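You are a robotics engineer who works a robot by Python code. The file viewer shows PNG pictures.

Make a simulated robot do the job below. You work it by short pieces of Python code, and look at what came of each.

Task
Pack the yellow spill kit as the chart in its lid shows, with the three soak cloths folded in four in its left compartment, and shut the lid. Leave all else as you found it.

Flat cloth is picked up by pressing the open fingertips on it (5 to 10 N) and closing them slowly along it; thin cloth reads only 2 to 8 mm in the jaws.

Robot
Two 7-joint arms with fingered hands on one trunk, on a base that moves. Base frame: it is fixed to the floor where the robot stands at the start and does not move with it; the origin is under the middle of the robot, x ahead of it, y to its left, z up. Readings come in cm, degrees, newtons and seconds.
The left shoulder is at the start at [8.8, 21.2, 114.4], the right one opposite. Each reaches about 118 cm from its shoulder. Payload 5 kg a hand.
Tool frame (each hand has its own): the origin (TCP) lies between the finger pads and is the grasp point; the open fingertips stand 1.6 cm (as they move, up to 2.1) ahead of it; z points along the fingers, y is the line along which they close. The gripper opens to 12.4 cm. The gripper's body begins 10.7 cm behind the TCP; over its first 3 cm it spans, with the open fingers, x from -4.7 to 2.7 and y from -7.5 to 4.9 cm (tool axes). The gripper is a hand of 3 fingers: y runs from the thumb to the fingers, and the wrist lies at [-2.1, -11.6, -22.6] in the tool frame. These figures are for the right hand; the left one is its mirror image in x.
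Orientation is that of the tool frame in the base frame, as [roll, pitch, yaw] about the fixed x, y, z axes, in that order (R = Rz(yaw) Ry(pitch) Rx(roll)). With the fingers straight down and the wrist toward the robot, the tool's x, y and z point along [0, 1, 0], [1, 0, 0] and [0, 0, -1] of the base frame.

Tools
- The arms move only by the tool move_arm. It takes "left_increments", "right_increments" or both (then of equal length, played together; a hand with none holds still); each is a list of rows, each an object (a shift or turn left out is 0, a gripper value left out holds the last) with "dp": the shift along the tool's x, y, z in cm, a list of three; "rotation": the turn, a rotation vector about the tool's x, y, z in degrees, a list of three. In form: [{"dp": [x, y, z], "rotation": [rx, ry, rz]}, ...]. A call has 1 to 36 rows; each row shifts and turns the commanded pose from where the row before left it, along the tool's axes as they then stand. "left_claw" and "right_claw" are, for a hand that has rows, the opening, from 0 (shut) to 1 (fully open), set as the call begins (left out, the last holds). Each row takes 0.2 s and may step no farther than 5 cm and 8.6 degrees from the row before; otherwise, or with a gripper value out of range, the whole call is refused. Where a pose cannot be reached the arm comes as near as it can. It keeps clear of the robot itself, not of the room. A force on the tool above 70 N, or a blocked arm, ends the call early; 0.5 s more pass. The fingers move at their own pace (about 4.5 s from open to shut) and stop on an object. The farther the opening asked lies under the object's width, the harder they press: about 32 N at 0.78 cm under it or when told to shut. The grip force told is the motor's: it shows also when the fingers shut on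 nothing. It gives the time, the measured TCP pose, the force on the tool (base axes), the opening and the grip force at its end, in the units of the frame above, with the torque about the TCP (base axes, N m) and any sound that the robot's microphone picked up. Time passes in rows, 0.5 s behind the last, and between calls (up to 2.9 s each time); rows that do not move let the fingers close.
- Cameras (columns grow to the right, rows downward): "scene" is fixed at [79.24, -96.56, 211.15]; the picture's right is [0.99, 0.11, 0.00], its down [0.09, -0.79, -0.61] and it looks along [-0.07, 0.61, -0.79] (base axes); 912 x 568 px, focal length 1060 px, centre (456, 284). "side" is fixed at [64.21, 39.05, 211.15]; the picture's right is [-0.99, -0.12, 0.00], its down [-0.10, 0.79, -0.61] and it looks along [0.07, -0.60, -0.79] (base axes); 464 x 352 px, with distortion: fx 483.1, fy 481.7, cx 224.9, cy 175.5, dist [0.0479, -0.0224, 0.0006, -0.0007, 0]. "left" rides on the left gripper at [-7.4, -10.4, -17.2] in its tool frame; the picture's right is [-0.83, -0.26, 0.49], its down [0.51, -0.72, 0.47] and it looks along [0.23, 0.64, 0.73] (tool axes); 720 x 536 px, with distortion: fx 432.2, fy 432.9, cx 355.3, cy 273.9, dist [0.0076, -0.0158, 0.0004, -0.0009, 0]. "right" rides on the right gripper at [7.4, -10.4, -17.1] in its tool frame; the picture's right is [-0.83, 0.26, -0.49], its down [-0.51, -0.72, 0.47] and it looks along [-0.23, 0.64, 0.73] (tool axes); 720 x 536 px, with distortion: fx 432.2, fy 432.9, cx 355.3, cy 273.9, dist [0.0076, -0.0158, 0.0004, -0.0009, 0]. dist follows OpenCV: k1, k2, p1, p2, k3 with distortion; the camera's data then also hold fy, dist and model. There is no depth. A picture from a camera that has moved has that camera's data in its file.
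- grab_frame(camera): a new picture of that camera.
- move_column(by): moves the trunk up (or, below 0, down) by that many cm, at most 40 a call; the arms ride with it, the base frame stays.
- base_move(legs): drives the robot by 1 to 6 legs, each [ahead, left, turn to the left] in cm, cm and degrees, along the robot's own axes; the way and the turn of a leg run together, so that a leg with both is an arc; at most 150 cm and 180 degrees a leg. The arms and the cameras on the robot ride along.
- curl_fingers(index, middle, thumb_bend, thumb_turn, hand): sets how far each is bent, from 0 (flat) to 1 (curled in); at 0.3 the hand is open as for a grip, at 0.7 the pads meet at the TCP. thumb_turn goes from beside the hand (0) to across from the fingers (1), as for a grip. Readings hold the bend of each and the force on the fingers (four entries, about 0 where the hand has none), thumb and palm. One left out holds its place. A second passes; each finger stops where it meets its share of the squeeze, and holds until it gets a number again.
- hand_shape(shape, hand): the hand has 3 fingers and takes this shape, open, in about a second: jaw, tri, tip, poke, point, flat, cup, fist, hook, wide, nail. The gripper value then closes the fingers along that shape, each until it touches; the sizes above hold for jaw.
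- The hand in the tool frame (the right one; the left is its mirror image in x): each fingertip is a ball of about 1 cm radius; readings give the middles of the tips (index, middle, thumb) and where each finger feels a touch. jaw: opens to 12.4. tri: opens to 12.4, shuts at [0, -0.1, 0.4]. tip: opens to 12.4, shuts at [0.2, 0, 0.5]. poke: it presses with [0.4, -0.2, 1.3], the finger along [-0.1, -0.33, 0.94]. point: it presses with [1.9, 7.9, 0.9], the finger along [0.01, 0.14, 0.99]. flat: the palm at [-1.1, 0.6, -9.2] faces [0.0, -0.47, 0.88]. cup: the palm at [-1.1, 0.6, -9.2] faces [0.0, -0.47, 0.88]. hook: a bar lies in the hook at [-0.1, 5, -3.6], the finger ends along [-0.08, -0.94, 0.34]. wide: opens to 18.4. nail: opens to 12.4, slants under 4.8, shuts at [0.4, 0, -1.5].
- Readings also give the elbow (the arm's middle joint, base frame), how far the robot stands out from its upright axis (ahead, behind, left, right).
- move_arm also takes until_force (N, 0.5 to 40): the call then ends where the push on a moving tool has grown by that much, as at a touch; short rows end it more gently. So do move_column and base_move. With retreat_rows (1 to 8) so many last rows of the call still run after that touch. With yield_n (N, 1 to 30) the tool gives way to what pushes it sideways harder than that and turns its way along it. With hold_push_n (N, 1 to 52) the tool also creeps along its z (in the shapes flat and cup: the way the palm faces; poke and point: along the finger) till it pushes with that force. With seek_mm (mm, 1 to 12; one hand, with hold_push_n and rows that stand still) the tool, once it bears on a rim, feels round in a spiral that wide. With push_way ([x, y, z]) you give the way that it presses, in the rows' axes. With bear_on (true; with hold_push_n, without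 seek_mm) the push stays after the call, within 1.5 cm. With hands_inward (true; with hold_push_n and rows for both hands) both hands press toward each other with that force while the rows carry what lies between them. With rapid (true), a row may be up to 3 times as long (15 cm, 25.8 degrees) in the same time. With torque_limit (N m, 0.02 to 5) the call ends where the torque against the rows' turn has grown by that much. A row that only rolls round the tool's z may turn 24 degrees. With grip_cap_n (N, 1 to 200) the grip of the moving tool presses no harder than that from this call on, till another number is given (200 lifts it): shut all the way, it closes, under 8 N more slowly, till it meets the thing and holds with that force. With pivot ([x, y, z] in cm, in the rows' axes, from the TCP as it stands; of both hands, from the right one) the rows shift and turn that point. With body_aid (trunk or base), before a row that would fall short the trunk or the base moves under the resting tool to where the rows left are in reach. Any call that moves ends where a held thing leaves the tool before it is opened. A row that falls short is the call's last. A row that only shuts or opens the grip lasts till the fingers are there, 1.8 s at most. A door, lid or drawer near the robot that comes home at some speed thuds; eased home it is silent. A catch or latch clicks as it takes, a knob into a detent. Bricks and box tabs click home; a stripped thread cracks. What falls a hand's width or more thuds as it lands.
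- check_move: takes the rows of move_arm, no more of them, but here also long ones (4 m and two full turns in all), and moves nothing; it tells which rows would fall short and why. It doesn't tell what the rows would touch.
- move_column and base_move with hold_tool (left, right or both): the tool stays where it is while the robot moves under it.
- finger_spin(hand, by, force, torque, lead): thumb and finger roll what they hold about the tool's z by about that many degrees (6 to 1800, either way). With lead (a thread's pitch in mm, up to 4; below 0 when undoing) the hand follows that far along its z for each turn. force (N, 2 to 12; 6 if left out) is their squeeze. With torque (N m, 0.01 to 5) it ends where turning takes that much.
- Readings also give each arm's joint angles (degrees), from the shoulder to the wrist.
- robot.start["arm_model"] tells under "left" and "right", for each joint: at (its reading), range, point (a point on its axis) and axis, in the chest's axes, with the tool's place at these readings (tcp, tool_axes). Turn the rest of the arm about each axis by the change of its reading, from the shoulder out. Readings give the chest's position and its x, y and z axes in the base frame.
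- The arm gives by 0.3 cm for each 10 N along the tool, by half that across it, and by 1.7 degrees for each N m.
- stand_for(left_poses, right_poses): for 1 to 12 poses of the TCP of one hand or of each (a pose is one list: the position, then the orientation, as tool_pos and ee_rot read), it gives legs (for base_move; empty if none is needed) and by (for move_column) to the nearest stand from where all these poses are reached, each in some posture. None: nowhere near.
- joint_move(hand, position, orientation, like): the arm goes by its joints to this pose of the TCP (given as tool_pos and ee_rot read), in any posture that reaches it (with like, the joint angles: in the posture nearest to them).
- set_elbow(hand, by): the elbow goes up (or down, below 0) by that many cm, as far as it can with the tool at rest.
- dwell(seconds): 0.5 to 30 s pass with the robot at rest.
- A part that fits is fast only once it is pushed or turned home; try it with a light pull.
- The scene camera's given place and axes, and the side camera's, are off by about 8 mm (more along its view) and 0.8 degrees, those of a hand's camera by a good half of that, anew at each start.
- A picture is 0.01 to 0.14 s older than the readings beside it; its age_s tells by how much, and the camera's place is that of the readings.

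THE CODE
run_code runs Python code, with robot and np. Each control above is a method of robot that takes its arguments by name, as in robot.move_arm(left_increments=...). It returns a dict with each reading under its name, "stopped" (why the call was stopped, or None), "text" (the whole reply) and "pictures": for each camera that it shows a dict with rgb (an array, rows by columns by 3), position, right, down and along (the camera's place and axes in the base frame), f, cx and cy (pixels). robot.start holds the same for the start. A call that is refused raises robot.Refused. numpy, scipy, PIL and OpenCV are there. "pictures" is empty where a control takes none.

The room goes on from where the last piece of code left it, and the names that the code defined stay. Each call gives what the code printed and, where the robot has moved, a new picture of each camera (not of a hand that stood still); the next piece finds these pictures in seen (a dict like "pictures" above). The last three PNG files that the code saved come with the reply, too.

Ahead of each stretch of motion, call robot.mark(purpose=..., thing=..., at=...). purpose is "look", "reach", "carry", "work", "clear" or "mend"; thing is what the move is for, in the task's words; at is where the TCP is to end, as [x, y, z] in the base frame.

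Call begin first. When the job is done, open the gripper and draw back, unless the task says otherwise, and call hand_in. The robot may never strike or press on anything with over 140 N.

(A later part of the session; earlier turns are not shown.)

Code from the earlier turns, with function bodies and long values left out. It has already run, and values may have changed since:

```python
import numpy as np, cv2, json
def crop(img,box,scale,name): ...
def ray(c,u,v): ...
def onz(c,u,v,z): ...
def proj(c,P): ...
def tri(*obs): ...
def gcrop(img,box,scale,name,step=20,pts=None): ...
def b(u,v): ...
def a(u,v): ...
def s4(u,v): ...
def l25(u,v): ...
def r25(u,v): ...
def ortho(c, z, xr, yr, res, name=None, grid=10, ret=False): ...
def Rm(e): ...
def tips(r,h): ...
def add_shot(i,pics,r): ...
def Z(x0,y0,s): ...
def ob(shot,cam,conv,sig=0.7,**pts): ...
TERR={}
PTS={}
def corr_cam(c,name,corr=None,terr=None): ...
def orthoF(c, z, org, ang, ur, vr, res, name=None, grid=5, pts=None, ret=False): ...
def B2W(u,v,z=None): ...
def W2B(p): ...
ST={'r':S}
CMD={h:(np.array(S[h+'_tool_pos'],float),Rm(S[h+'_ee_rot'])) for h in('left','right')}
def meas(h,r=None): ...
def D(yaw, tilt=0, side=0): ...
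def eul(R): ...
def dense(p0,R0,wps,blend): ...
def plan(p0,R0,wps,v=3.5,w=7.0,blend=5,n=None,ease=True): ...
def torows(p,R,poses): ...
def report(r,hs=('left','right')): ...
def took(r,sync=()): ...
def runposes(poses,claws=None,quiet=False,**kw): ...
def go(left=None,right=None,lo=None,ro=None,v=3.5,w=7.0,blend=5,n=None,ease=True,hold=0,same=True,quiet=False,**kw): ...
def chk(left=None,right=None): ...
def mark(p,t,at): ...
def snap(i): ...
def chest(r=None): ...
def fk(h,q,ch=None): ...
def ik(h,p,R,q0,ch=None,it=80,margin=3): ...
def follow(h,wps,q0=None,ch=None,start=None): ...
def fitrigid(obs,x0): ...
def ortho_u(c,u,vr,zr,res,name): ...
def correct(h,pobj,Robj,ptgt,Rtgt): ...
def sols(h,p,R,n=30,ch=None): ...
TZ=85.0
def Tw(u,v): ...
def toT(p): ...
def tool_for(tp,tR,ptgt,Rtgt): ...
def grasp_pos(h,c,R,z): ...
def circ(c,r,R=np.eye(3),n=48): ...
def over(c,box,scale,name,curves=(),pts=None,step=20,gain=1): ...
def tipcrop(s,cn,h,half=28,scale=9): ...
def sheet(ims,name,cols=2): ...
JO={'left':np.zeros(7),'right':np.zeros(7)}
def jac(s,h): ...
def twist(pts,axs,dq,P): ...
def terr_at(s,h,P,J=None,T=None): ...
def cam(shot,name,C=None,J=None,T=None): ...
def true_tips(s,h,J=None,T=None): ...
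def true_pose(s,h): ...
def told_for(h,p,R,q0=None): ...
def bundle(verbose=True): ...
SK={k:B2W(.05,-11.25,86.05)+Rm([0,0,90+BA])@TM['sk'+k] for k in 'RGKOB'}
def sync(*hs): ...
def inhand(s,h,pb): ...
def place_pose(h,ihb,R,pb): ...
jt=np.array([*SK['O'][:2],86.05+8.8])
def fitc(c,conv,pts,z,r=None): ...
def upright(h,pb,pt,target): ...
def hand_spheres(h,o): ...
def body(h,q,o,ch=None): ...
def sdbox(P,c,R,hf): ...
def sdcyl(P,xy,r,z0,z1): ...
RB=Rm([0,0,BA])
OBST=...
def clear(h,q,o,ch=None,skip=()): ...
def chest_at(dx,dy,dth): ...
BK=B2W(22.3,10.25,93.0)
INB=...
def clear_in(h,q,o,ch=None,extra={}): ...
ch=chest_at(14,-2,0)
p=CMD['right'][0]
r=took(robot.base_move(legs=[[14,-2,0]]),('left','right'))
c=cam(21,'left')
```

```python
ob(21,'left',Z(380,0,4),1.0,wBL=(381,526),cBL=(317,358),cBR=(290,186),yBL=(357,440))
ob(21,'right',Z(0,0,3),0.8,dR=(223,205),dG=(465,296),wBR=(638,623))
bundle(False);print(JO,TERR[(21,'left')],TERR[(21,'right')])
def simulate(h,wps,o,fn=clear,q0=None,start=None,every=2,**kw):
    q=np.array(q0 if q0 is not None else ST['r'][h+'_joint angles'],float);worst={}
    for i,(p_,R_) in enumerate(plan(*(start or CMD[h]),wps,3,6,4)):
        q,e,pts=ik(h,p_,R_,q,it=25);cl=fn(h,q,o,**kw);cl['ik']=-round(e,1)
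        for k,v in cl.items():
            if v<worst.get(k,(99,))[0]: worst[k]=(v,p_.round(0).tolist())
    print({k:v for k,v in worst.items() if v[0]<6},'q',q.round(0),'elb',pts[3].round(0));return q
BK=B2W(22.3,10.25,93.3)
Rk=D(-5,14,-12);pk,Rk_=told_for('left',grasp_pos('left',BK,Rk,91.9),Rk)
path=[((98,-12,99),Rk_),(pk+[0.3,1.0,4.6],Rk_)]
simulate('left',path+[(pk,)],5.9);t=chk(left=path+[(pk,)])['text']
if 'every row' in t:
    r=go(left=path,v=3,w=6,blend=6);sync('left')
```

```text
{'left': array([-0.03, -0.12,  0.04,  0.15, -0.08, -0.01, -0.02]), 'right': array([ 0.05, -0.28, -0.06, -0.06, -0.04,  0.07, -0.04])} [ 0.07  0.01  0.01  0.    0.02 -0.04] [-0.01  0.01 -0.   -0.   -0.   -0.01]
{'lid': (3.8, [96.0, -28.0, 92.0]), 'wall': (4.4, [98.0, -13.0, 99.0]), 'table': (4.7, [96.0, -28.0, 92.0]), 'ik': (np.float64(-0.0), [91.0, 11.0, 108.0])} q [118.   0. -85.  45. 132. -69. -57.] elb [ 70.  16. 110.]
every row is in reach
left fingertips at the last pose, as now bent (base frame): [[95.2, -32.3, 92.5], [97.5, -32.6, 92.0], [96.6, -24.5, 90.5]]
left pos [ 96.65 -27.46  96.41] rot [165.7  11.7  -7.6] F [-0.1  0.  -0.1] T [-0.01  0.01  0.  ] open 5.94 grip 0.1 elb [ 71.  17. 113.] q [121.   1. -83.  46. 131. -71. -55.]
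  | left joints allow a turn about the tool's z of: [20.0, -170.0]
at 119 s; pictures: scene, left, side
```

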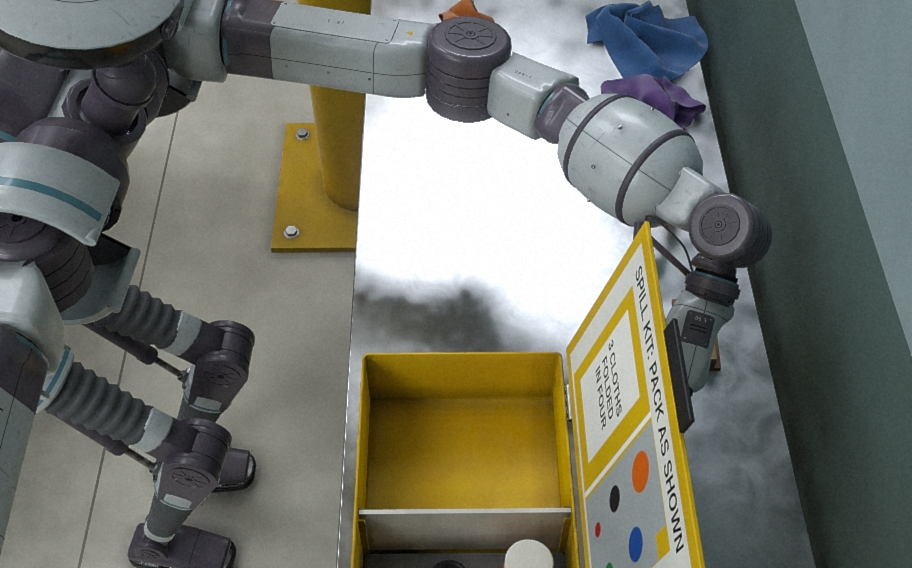

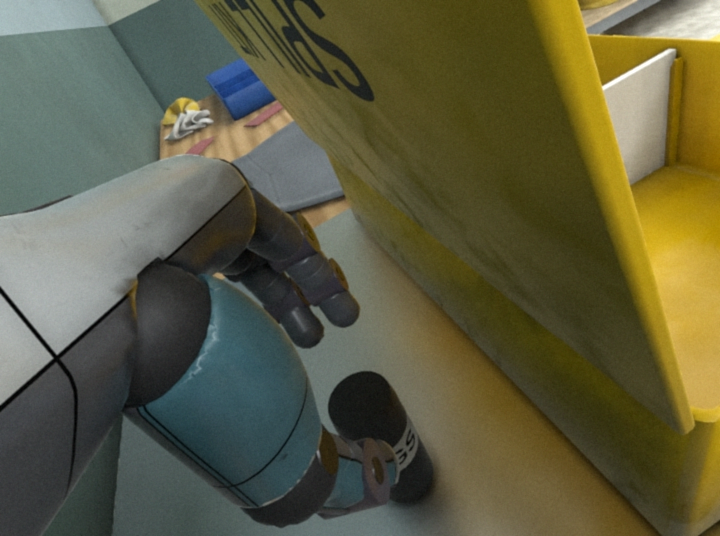

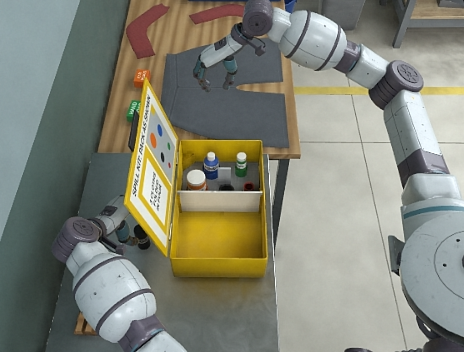

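```python
snap(22);c=cam(22,'left')
over(c,(300,350,470,520),5.5,'a.png',[circ(BK,1.8),circ([*BK[:2],TZ],1.8)],gain=2)
```

```text
at 119 s; pictures: a.png
```

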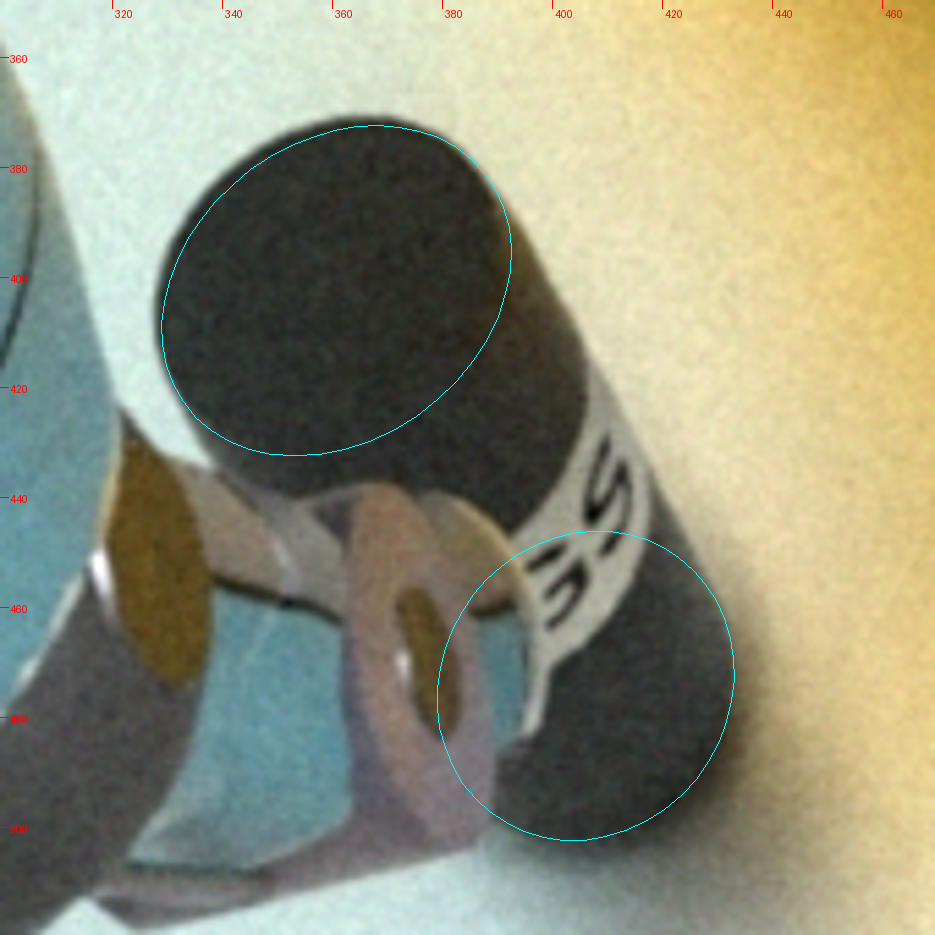

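```python
r=go(left=[(pk+[0.05,0.1,2.6],Rk_),(pk,Rk_)],v=1.3,blend=1.5)
r=go(left=[],n=3,lo=0,grip_cap_n=12)
print(r['left_fingertips'],r['left_finger forces'])
```

```text
left pos [ 96.36 -28.31  91.91] rot [165.7  11.7  -7.5] F [ 0.2 -0.3 -0.4] T [-0.01  0.06 -0.04] open 5.94 grip 0.0 elb [ 70.  16. 110.] q [118.   1. -85.  45. 132. -68. -57.]
  | left joints allow a turn about the tool's z of: [20.0, -170.0]
left pos [ 96.34 -28.32  91.94] rot [165.7  11.6  -7.5] F [ 0.  -0.1 -0.2] T [-0.01  0.03 -0.02] open 2.63 grip 11.9 elb [ 70.  16. 110.] q [118.   1. -85.  45. 132. -68. -57.]
  | left joints allow a turn about the tool's z of: [20.0, -170.0]
[[-0.8, 2.11, 0.49], [1.61, 2.25, 0.51], [-0.01, -2.64, 0.43]] [7.3, 4.1, 0.0, 0.1, 10.7, 0.0]
at 123 s; pictures: scene, left, side
```

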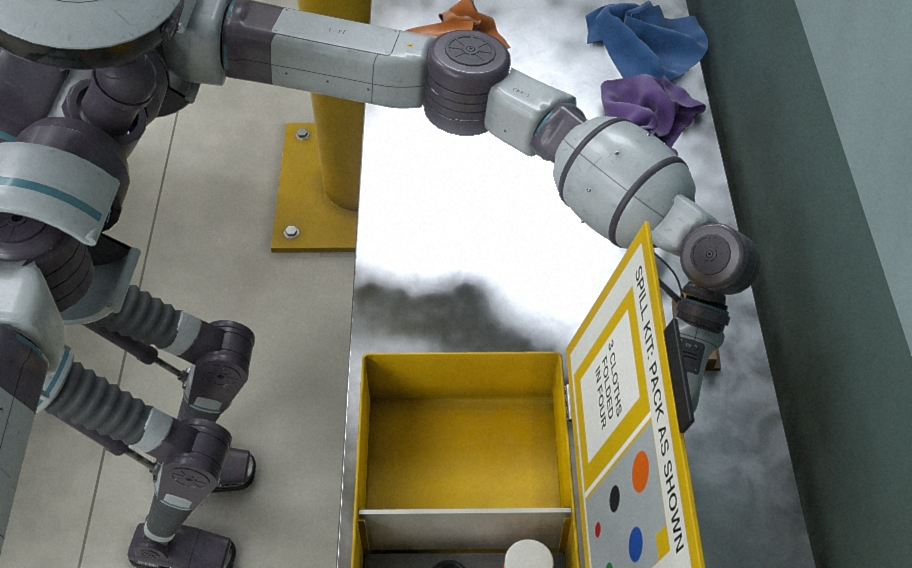

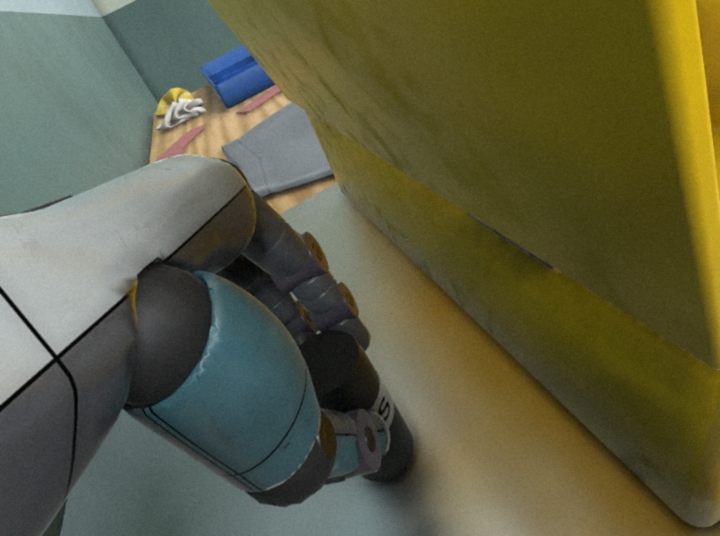

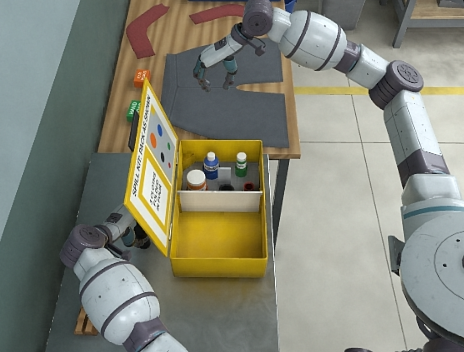

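```python
snap(23)
ihb,iha=inhand(23,'left',[*BK[:2],TZ-.02]);print(ihb,iha)
pp,Rp=place_pose('left',ihb,D(76,14,-12),SK['K']+[0,0,1.5]);print(pp)
p=CMD['left'][0]
path=[(p+[.3,.5,3],),((96.5,-7,99),),((80,-6,107),D(20,14,-12)),((73,-32,107),D(68,14,-12)),(pp+[0,0,8.5],Rp),(pp,Rp)]
simulate('left',path,3.5,skip=('box',));simulate('left',path,3.5,fn=clear_in);t=chk(left=path+[(pp-[0,0,4.3],)])['text']
if 'every row' in t:
    mark('carry','black roll',pp-[0,0,4.2])
    r=go(left=path,v=3.3,w=6.5,blend=3.5);sync('left')
```

```text
[ 1.68 -1.77  6.52] [-0.2   0.24 -0.95]
[ 74.4  -48.11  97.52]
{'lid': (3.8, [96.0, -28.0, 93.0]), 'wall': (5.2, [96.0, -9.0, 99.0]), 'ik': (np.float64(-0.0), [96.0, -28.0, 93.0])} q [ 145.  -14. -105.   94.   54.  -67.  114.] elb [ 65.   4. 130.]
{'ik': (np.float64(-0.0), [96.0, -28.0, 93.0])} q [ 145.  -14. -105.   94.   54.  -67.  114.] elb [ 65.   4. 130.]
every row is in reach
left fingertips at the last pose, as now bent (base frame): [[76.2, -49.4, 93.5], [77.0, -47.2, 93.0], [71.9, -47.5, 92.2]]
left pos [ 74.41 -48.05  97.6 ] rot [165.4  11.8  73.1] F [-0.5  0.2 -0.5] T [ 0.   -0.03  0.02] open 2.66 grip 11.9 elb [ 69.   6. 118.] q [129. -12. -92.  95.  42. -80. 102.]
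  | left joints allow a turn about the tool's z of: [70.0, -50.0]
at 129 s; pictures: scene, left, side
```

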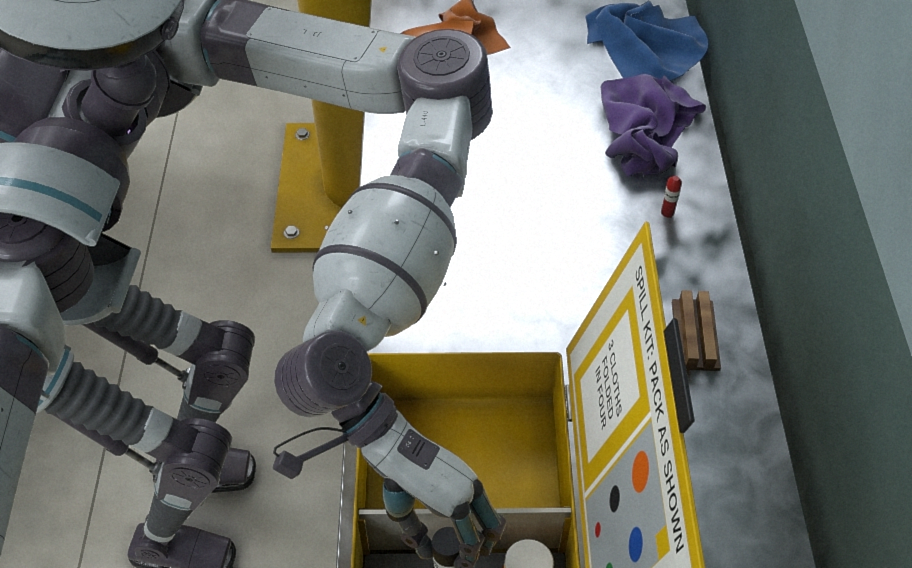

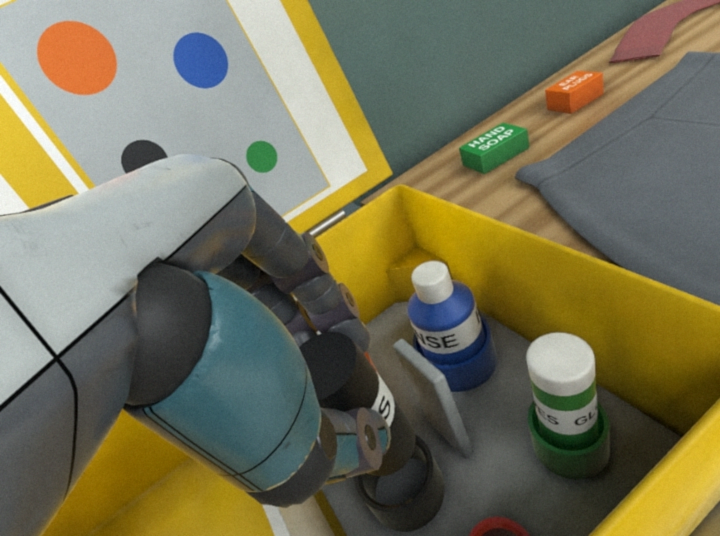

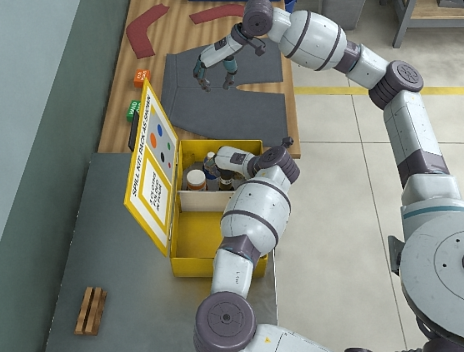

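```python
snap(24);c=cam(24,'left');p,R=true_pose(24,'left');pb=p+R@ihb;ax=R@iha;print(W2B(pb),W2B(SK['K']),ax)
over(c,(285,315,470,536),5,'a.png',[circ(SK['K'],2.35),circ(pb,1.8),circ(pb+ax*8.45,1.8)],gain=2.2)
over(cam(24,'scene'),(410,505,490,568),12,'b.png',[circ(SK['K'],2.35),circ(pb,1.8),circ(pb+ax*8.45,1.8)],gain=2.2,step=10)
```

```text
[-1.92 -6.71 90.65] [-1.97 -6.62 88.83] [-0.    0.01  1.  ]
at 129 s; pictures: a.png, b.png
```

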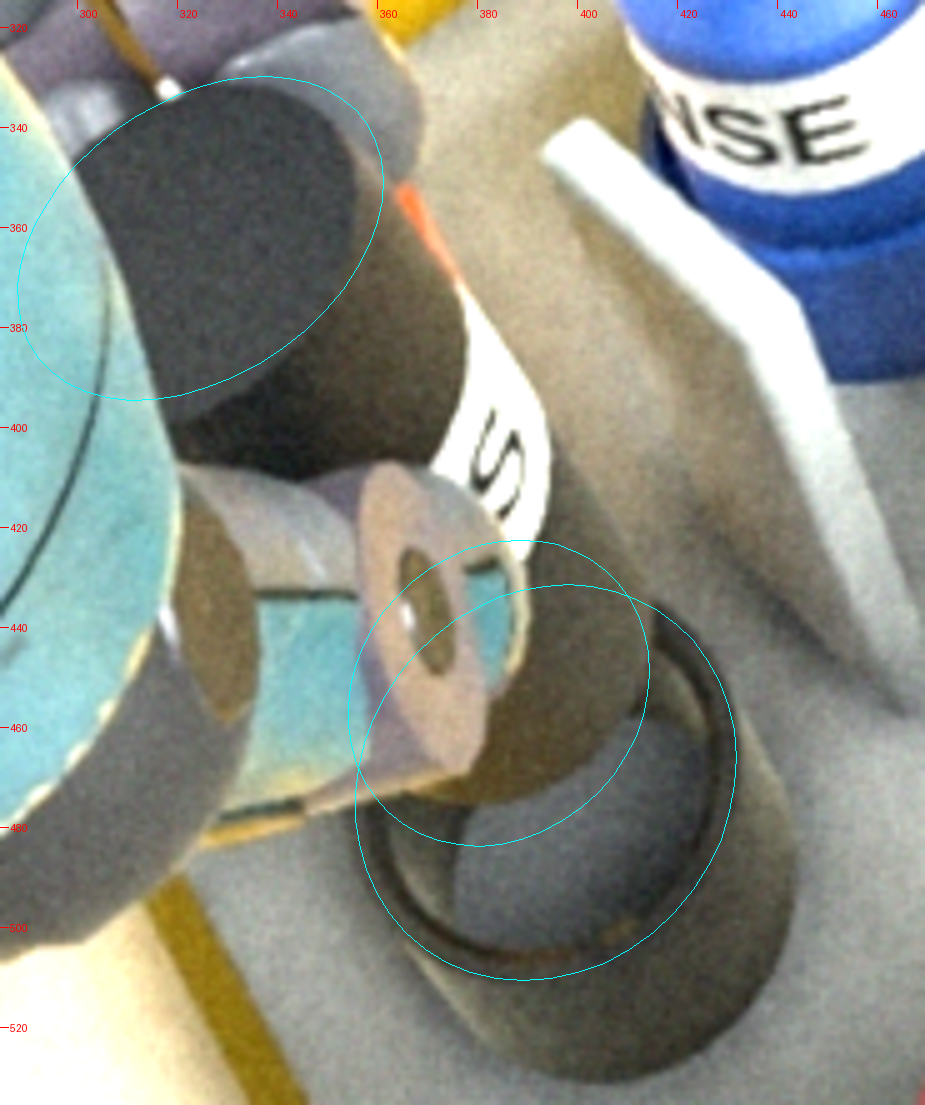

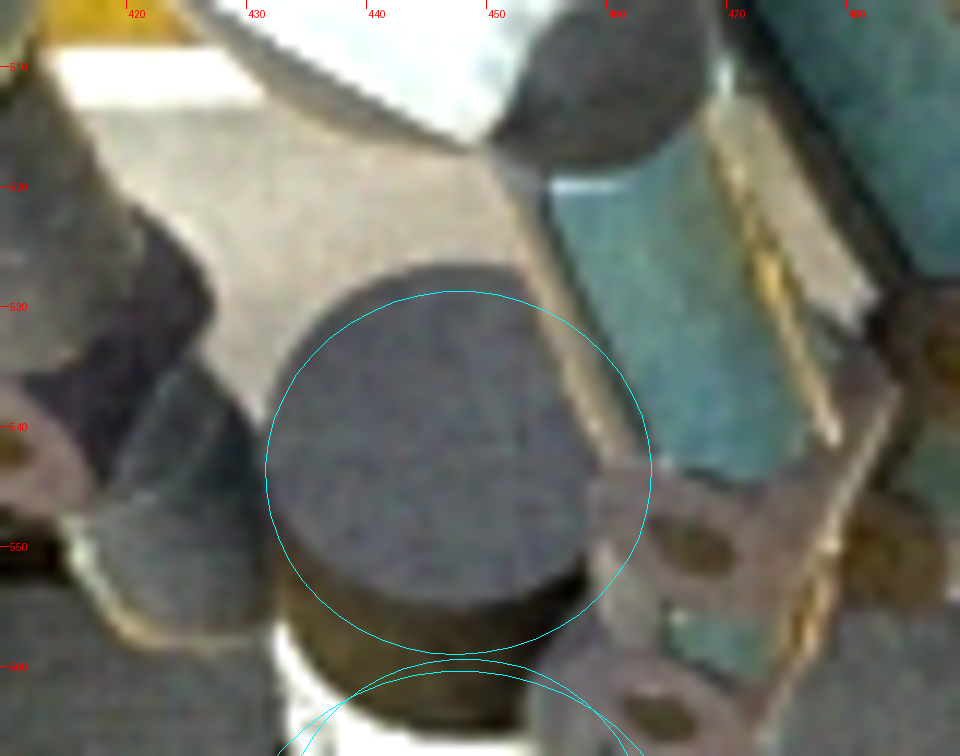

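```python
z_=Z(285,315,5)
fb=fitc(c,z_,[(420,795),(480,803),(560,780),(630,715),(655,640)],pb[2],1.8);print(W2B(fb[0]),fb[1:])
ft=fitc(c,z_,[(82,172),(160,104),(250,82),(325,115),(356,190),(330,300),(250,385),(180,418)],pb[2]+8.45,1.8);print(W2B(ft[0]),ft[1:])
fs=fitc(c,z_,[(680,620),(735,740),(700,880),(600,962),(500,975),(400,930),(357,830)],88.83,2.35);print(W2B(fs[0]),fs[1:])
f2=fitc(cam(24,'scene'),Z(410,505,12),[(270,420),(330,315),(450,263),(520,272),(290,520),(450,606),(570,570)],pb[2]+8.45,None);print(W2B(f2[0]),f2[1:])
top=(ft[0]+f2[0])/2
p1,R1=upright('left',fb[0],top,fs[0]+[0,0,.7]);print(p1,eul(R1))
r=go(left=[(p1,R1)],v=.4,w=1.6,quiet=True)
r=go(left=[(p1+[0,0,-4.0],)],v=.4,ease=False,until_force=3)
print(r['left_finger forces'])
```

```text
[-1.59 -7.01 90.65] (1.8, array([ 0.05, -0.02, -0.03,  0.  ,  0.03]))
[-2.01 -6.45 99.1 ] (1.8, array([-0.12,  0.1 ,  0.13, -0.01, -0.11, -0.02,  0.06,  0.08]))
[-1.95 -6.64 88.83] (2.35, array([ 0.05, -0.01,  0.01, -0.  , -0.01,  0.05,  0.01]))
[-1.99 -6.29 99.1 ] (np.float64(1.718630612849597), array([ 0.01, -0.04,  0.  ,  0.02,  0.03, -0.02,  0.  ]))
[ 74.4  -48.21  96.47] [169.68   8.87  73.87]
STOPPED: stopped in row 10 (left hand): the force on the tool changed by as much as was asked; the commanded pose now lies on the row's line, as far along as the tool got
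left pos [ 74.4  -48.2   92.96] rot [169.8   9.2  74. ] F [-0.5  0.   0. ] T [-0.02 -0.08  0.03] open 2.66 grip 11.6 elb [ 69.   5. 114.] q [123. -13. -92.  91.  42. -81.  97.]
  | left joints allow a turn about the tool's z of: [150.0, -40.0] | stopped in row 10 (left hand): the force on the tool changed by as much as was asked; the commanded pose now lies on the row's line, as far along as the tool got
  off target left [-0.    0.01  0.49]
[6.7, 4.7, 0.0, 0.1, 10.7, 0.0]
at 133 s; pictures: scene, left, side
```

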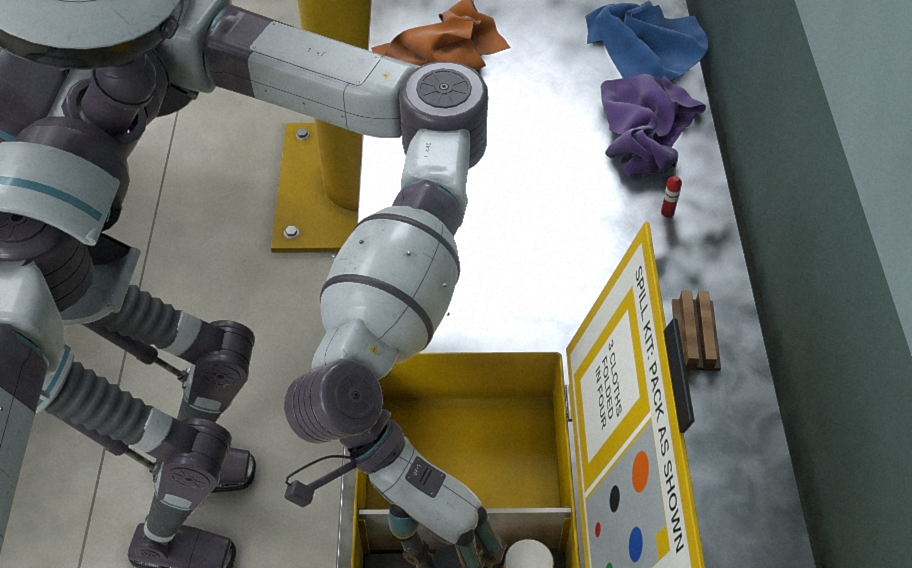

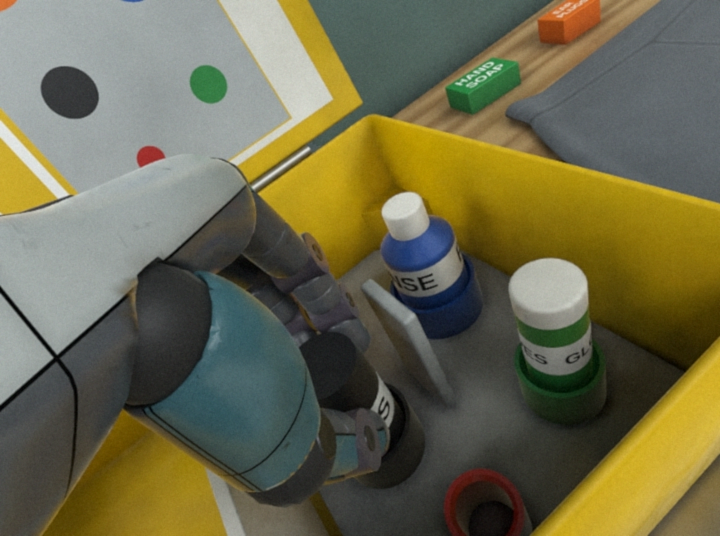

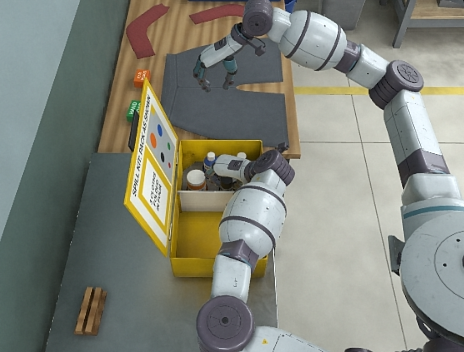

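```python
p=CMD['left'][0]
Rg=D(62);pg,Rg_=told_for('left',grasp_pos('left',PTS['redTop'],Rg,91.15),Rg,[125,20,-85,60,90,-65,10])
path=[(p+[0,0,8.5],),((75,-22,104),D(66,4,-4)),((94,10,101),Rg_),(pg+[0,0,5.3],Rg_)]
simulate('left',path+[(pg,)],4.4,skip=('box','red'));t=chk(left=path+[(pg,)])['text']
if 'every row' in t:
    mark('clear','black roll',p+[0,0,8.5])
    r=go(left=[],lo=4.3,n=2,quiet=True)
    mark('reach','red crayon',pg)
    r=go(left=path,v=3.8,w=6.5,blend=4);sync('left')
```

```text
{'lid': (4.4, [81.0, -12.0, 103.0]), 'wall': (5.1, [103.0, 17.0, 92.0]), 'table': (4.7, [103.0, 17.0, 91.0]), 'ik': (np.float64(-0.0), [74.0, -48.0, 94.0])} q [117.  46. -82.  89.  76. -58.  17.] elb [ 58.  51. 111.]
every row is in reach
left fingertips at the last pose, as now bent (base frame): [[104.1, 15.2, 91.0], [105.4, 17.2, 91.0], [100.3, 18.1, 91.2]]
left pos [102.72  16.82  96.73] rot [-179.9    0.    62.4] F [-0.2 -0.3 -0.2] T [ 0.04 -0.05  0.03] open 4.26 grip 0.1 elb [ 59.  51. 114.] q [122.  46. -83.  88.  79. -61.  17.]
  | left joints allow a turn about the tool's z of: [110.0, -180.0]
  off target left [ 0.15 -0.    0.28]
at 140 s; pictures: scene, left, side
```

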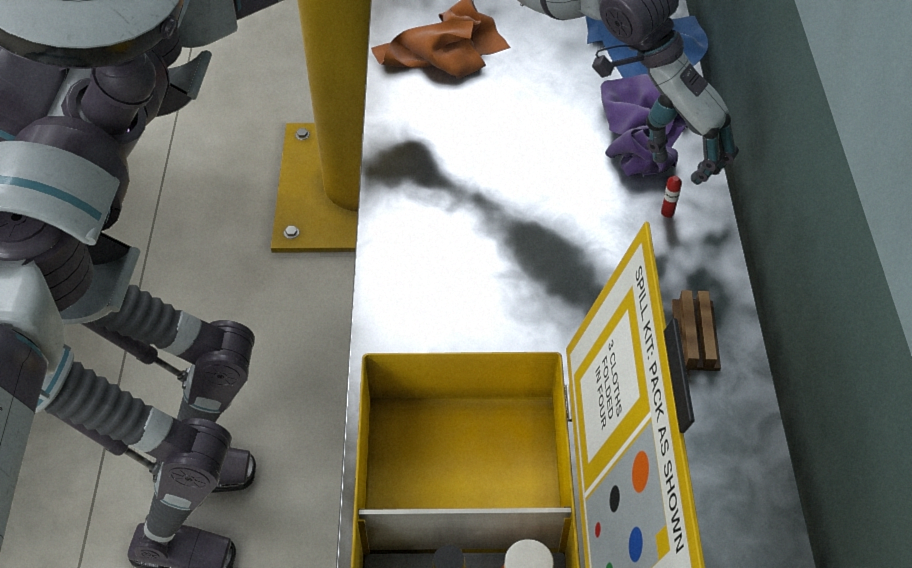

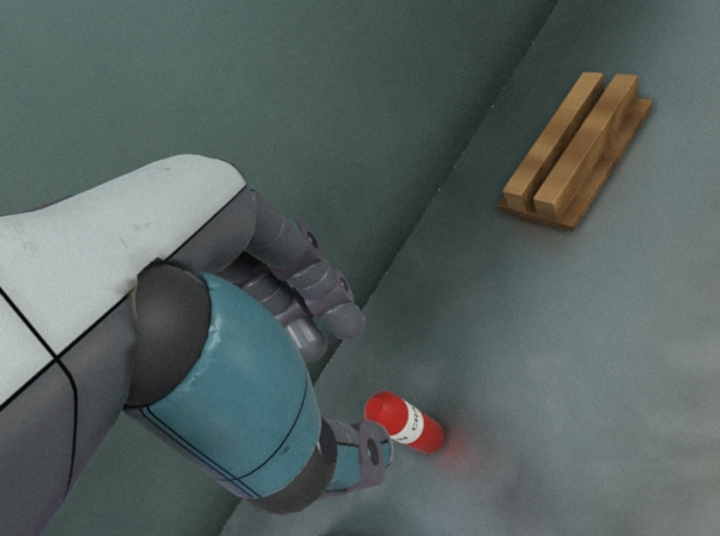

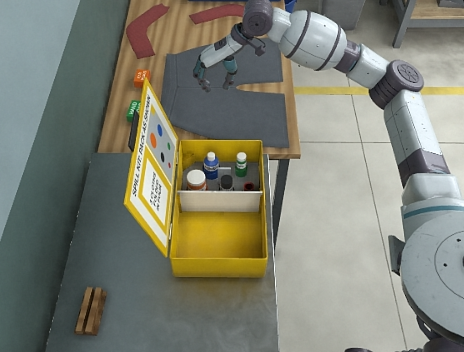

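```python
snap(25);c=cam(25,'left');rt=PTS['redTop']
over(c,(330,360,470,500),6,'a.png',[circ(rt,.45),circ([*rt[:2],TZ],.97),circ([*rt[:2],91.8],.97)],gain=1.5)
```

```text
at 140 s; pictures: a.png
```

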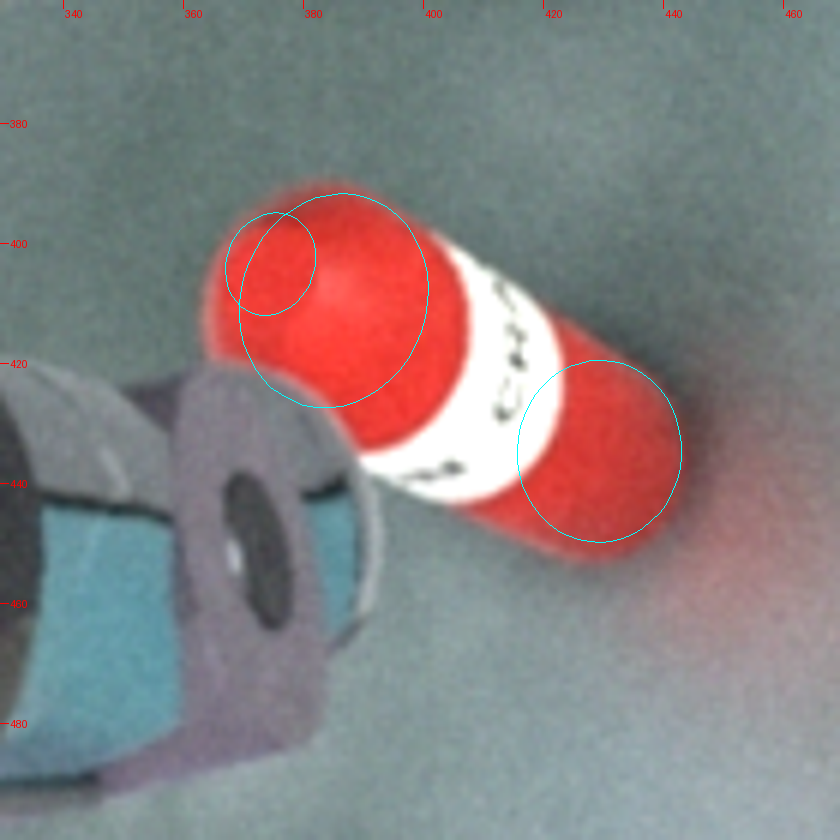

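```python
rt=PTS['redTop']+[-.05,.08,0]
pg,Rg_=told_for('left',grasp_pos('left',rt,Rg,91.15),Rg)
r=go(left=[(pg+[0,0,3],Rg_),(pg,Rg_)],lo=3.6,v=1.4,blend=1.5)
r=go(left=[],n=3,lo=0,grip_cap_n=11)
print(r['left_fingertips'],r['left_finger forces'])
```

```text
left pos [102.45  16.89  91.16] rot [179.9  -0.2  61.9] F [0.  0.  0.2] T [0.   0.01 0.  ] open 3.58 grip 0.2 elb [ 58.  51. 112.] q [119.  46. -84.  89.  76. -57.  17.]
  | left joints allow a turn about the tool's z of: [120.0, -180.0]
left pos [102.43  16.88  91.17] rot [179.9  -0.1  61.9] F [-0.1  0.  -0.4] T [-0.01 -0.02  0.  ] open 0.98 grip 9.5 elb [ 58.  51. 112.] q [119.  46. -84.  89.  76. -57.  17.]
  | left joints allow a turn about the tool's z of: [120.0, -180.0]
[[-0.9, 1.09, 0.51], [1.45, 1.47, 0.49], [0.0, -1.84, 0.42]] [6.5, 4.2, 0.1, 0.0, 9.0, 0.1]
at 143 s; pictures: scene, left, side
```

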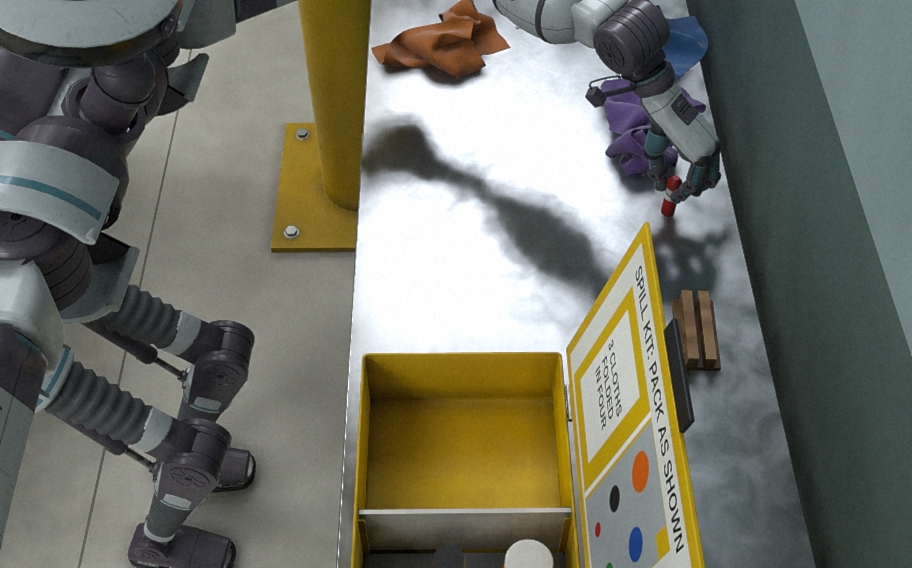

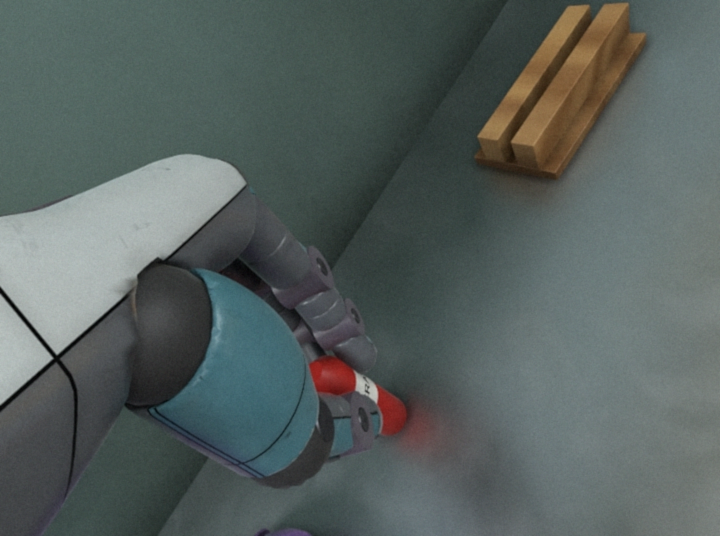

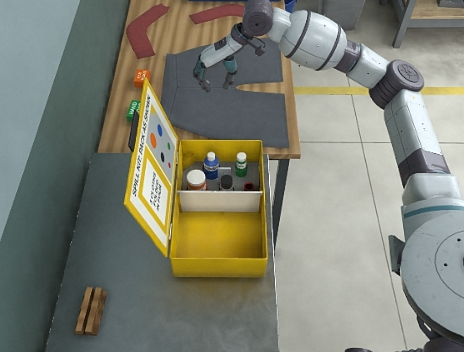

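```python
snap(26)
ihb,iha=inhand(26,'left',[*rt[:2],TZ-.02]);print(ihb,iha)
pp,Rp=place_pose('left',ihb,D(12),SK['R']+[0,0,1.3]);print(pp)
p=CMD['left'][0]
path=[(p+[-.5,0,7],),((74,-8,106),D(30)),(pp+[0,3,9.5],Rp),(pp+[0,0,6],Rp),(pp,Rp)]
simulate('left',path,2,skip=('box','red'));simulate('left',path+[(pp-[0,0,4],)],2.8,fn=clear_in);t=chk(left=path+[(pp-[0,0,4.3],)])['text']
if 'every row' in t:
    mark('carry','red crayon',pp-[0,0,4.0])
    r=go(left=path,v=3.6,w=6.5,blend=3.5);sync('left')
```

```text
[ 0.34 -0.1   6.19] [ 0.  0. -1.]
[ 67.37 -50.3   96.3 ]
{'wall': (5.5, [102.0, 17.0, 92.0]), 'table': (5.8, [102.0, 17.0, 92.0]), 'ik': (np.float64(-0.0), [102.0, 17.0, 92.0])} q [126. -12. -87.  85.  79. -58.  23.] elb [ 69.   6. 117.]
{'ik': (np.float64(-0.0), [102.0, 17.0, 92.0]), 'front': (1.0, [67.0, -50.0, 92.0]), 'G': (1.1, [67.0, -50.0, 92.0]), 'div': (1.6, [67.0, -50.0, 92.0])} q [123. -12. -90.  85.  76. -56.  23.] elb [ 69.   6. 115.]
every row is in reach
left fingertips at the last pose, as now bent (base frame): [[66.4, -51.5, 91.3], [68.9, -51.4, 91.3], [66.7, -48.3, 91.4]]
STOPPED: stopped in row 6 (left hand): the held thing left the tool; the commanded pose is now the measured one
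left pos [ 95.28  10.9  100.13] rot [179.9  -0.3  54.5] F [-0.4 -0.5 -0.1] T [ 0.07 -0.05  0.04] open 0.08 grip 0.1 elb [ 58.  52. 115.] q [124.  47. -81. 100.  80. -64.  19.]
  | left joints allow a turn about the tool's z of: [170.0, -170.0] | stopped in row 6 (left hand): the held thing left the tool; the commanded pose is now the measured one
  off target left [27.91 61.2   3.83]
at 145 s; pictures: scene, left, side
```

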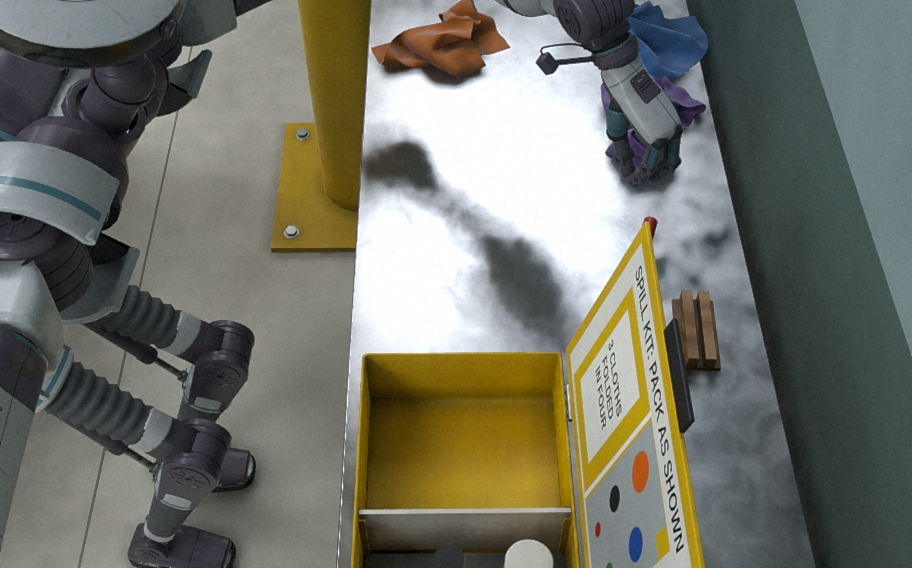

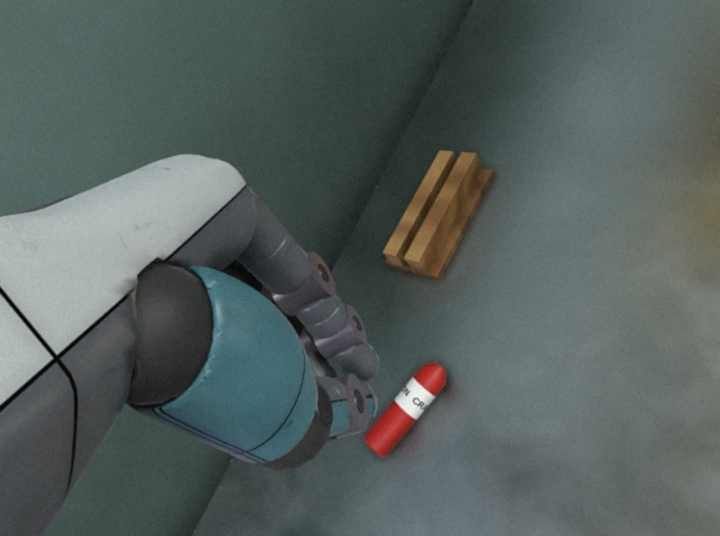

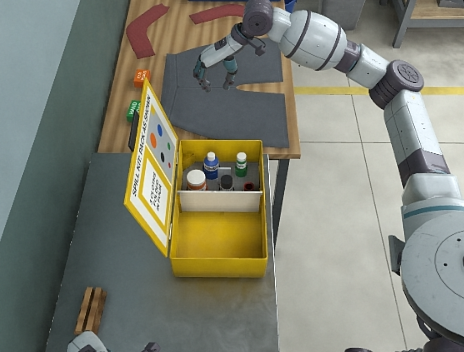

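```python
snap(27);c=cam(27,'left');p,R=true_pose(27,'left');pb=p+R@ihb;ax=R@iha;print(W2B(pb),W2B(SK['R']),ax)
over(c,(295,335,465,490),6,'a.png',[circ(SK['R'],1.68),circ(pb,1.1),circ(pb+ax*6.9,1.1),circ(pb+ax*8.1,.5)],gain=1.6)
over(cam(27,'scene'),(355,515,435,568),12,'b.png',[circ(pb,1.1),circ(pb+ax*6.9,1.1),circ(pb+ax*8.1,.5)],gain=2,step=10)
```

```text
[25.4  49.65 93.93] [-8.87 -8.3  88.83] [-0. -0.  1.]
at 145 s; pictures: a.png, b.png
```

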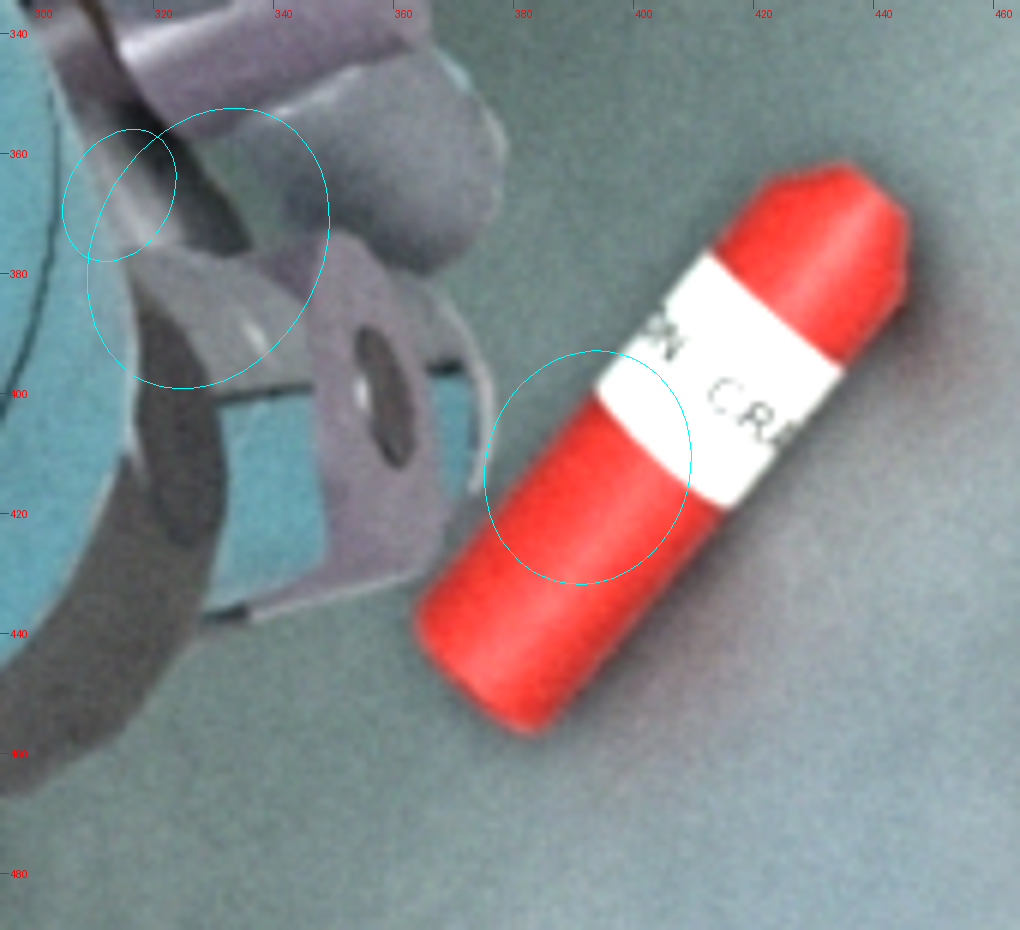

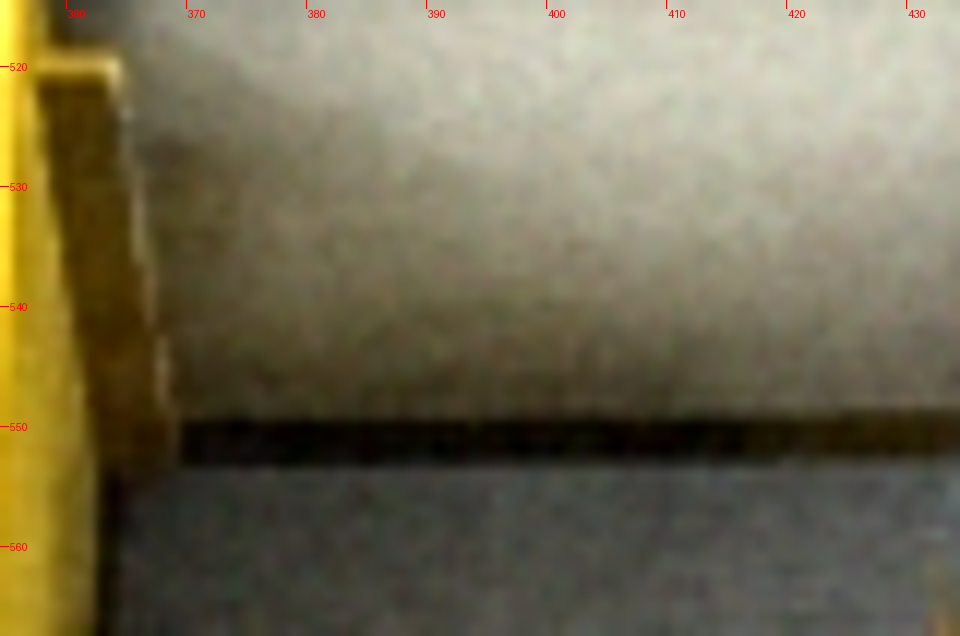

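```python
print(ST['r']['text'][-400:])
z_=Z(295,335,6)
e0=onz(c,*z_(472,682),86.05);e1=onz(c,*z_(878,188),86.05);print(e0,e1,np.linalg.norm(e1-e0))
print('sides',[onz(c,*z_(*p),86.05) for p in((596,395),(722,512),(706,250),(842,370))])
pic=robot.grab_frame(camera='left');print(type(pic),pic.keys())
c2=corr_cam(pic['pictures']['left'],'left',terr=terr_at(27,'left',pic['pictures']['left']['position']))
over(c2,(295,335,465,490),5,'a.png',[np.array([e0,e1])])
ax=(e1-e0)/np.linalg.norm(e1-e0);yw=np.degrees(np.arctan2(-ax[1],-ax[0]));print(yw)
pgc=e1-ax*2.6
for sd_ in(35,42,50):
    R=D(yw,0,sd_);q,e,pts=ik('left',pgc,R,ST['r']['left_joint angles'],it=200);print(sd_,round(e,1),q.round(0),pts[5].round(0),clear('left',q,3.5,skip=('red','post')))
    for yaw in(0,12,25):
        R=D(yaw,0,sd_-90);q,e,pts=ik('left',np.array([*SK['R'][:2],93.0]),R,[125,-10,-85,80,90,-60,10],it=200);print('   place',yaw,round(e,1),q.round(0),clear_in('left',q,2.8,extra={'K':lambda P:sdcyl(P,SK['K'][:2],1.85,86,94.55)}))
```

```text
a turn about the tool's z of: [170.0, -170.0]
trunk travel left (down, up): [-33.6, 22.8]
robot x, y, heading: [13.61, -2.08, -0.2]
stands out: [88.0, 29.0, 62.0, 82.0]
chest position: [20.94, -2.1, 115.49]
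chest axes: [[0.8363, -0.0015, -0.5482], [0.002, 1.0, 0.0004], [0.5482, -0.0014, 0.8363]]
stopped in row 6 (left hand): the held thing left the tool; the commanded pose is now the measured one
[99.56 14.28 86.05] [97.94  6.35 86.05] 8.096249413183568
sides [array([100.02,  10.44,  86.05]), array([97.69, 10.84, 86.05]), array([99.66,  8.11, 86.05]), array([97.19,  8.58, 86.05])]
<class 'dict'> dict_keys(['stopped', 'text', 'taken', 'pictures'])
78.47817579732029
35 0.0 [122.  30. -99.  98.  39. -87.  51.] [ 85.   0. 106.] {'lid': 12.0, 'handle': 32.5, 'box': 12.0, 'wall': 10.7, 'table': -0.8, 'stand': 4.1}
   place 0 0.0 [106. -20. -73.  48. 123. -78. -11.] {'front': 1.6, 'leftw': 0.1, 'div': 1.3, 'fin': 0.6, 'G': 0.2, 'lid': -2.1, 'K': 0.5}
   place 12 0.0 [103. -12. -74.  62. 117. -64.   2.] {'leftw': -0.8, 'div': 0.5, 'fin': -0.2, 'G': 1.1, 'lid': 0.3, 'K': 1.3}
   place 25 0.0 [102.  -6. -76.  75. 108. -50.  19.] {'front': 1.7, 'leftw': -0.2, 'div': -0.1, 'fin': -0.8, 'G': 1.9, 'K': 0.8}
42 0.0 [ 123.   27. -102.   98.   36.  -92.   50.] [ 84.  -2. 104.] {'lid': 11.3, 'handle': 31.4, 'box': 11.0, 'wall': 10.9, 'table': -0.9, 'stand': 3.2}
   place 0 0.0 [107. -18. -75.  52. 119. -75. -11.] {'front': 1.5, 'leftw': 1.7, 'div': 1.5, 'fin': 1.1, 'G': 0.1, 'lid': -0.0, 'K': 1.2}
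   place 12 0.0 [106. -12. -76.  65. 113. -62.   3.] {'leftw': 1.2, 'div': 0.8, 'fin': 0.5, 'G': 1.3, 'K': 1.9}
   place 25 0.0 [106.  -6. -78.  77. 103. -50.  22.] {'front': 1.7, 'div': 0.3, 'fin': -0.7, 'G': 1.8, 'K': 1.3}
50 0.0 [ 124.   24. -105.   96.   33.  -96.   48.] [ 84.  -4. 102.] {'lid': 9.2, 'handle': 30.7, 'box': 10.1, 'wall': 11.0, 'table': -0.9, 'stand': 2.1}
   place 0 0.0 [109. -17. -76.  58. 115. -71. -10.] {'front': 1.5, 'div': 1.7, 'fin': 1.8, 'G': 0.1, 'K': 1.9}
   place 12 0.0 [109. -11. -78.  69. 108. -60.   5.] {'div': 1.2, 'fin': 0.7, 'G': 1.2}
   place 25 0.0 [110.  -6. -81.  79.  98. -50.  25.] {'front': 1.8, 'div': 0.8, 'fin': -0.3, 'G': 1.8}
at 145 s; pictures: a.png
```

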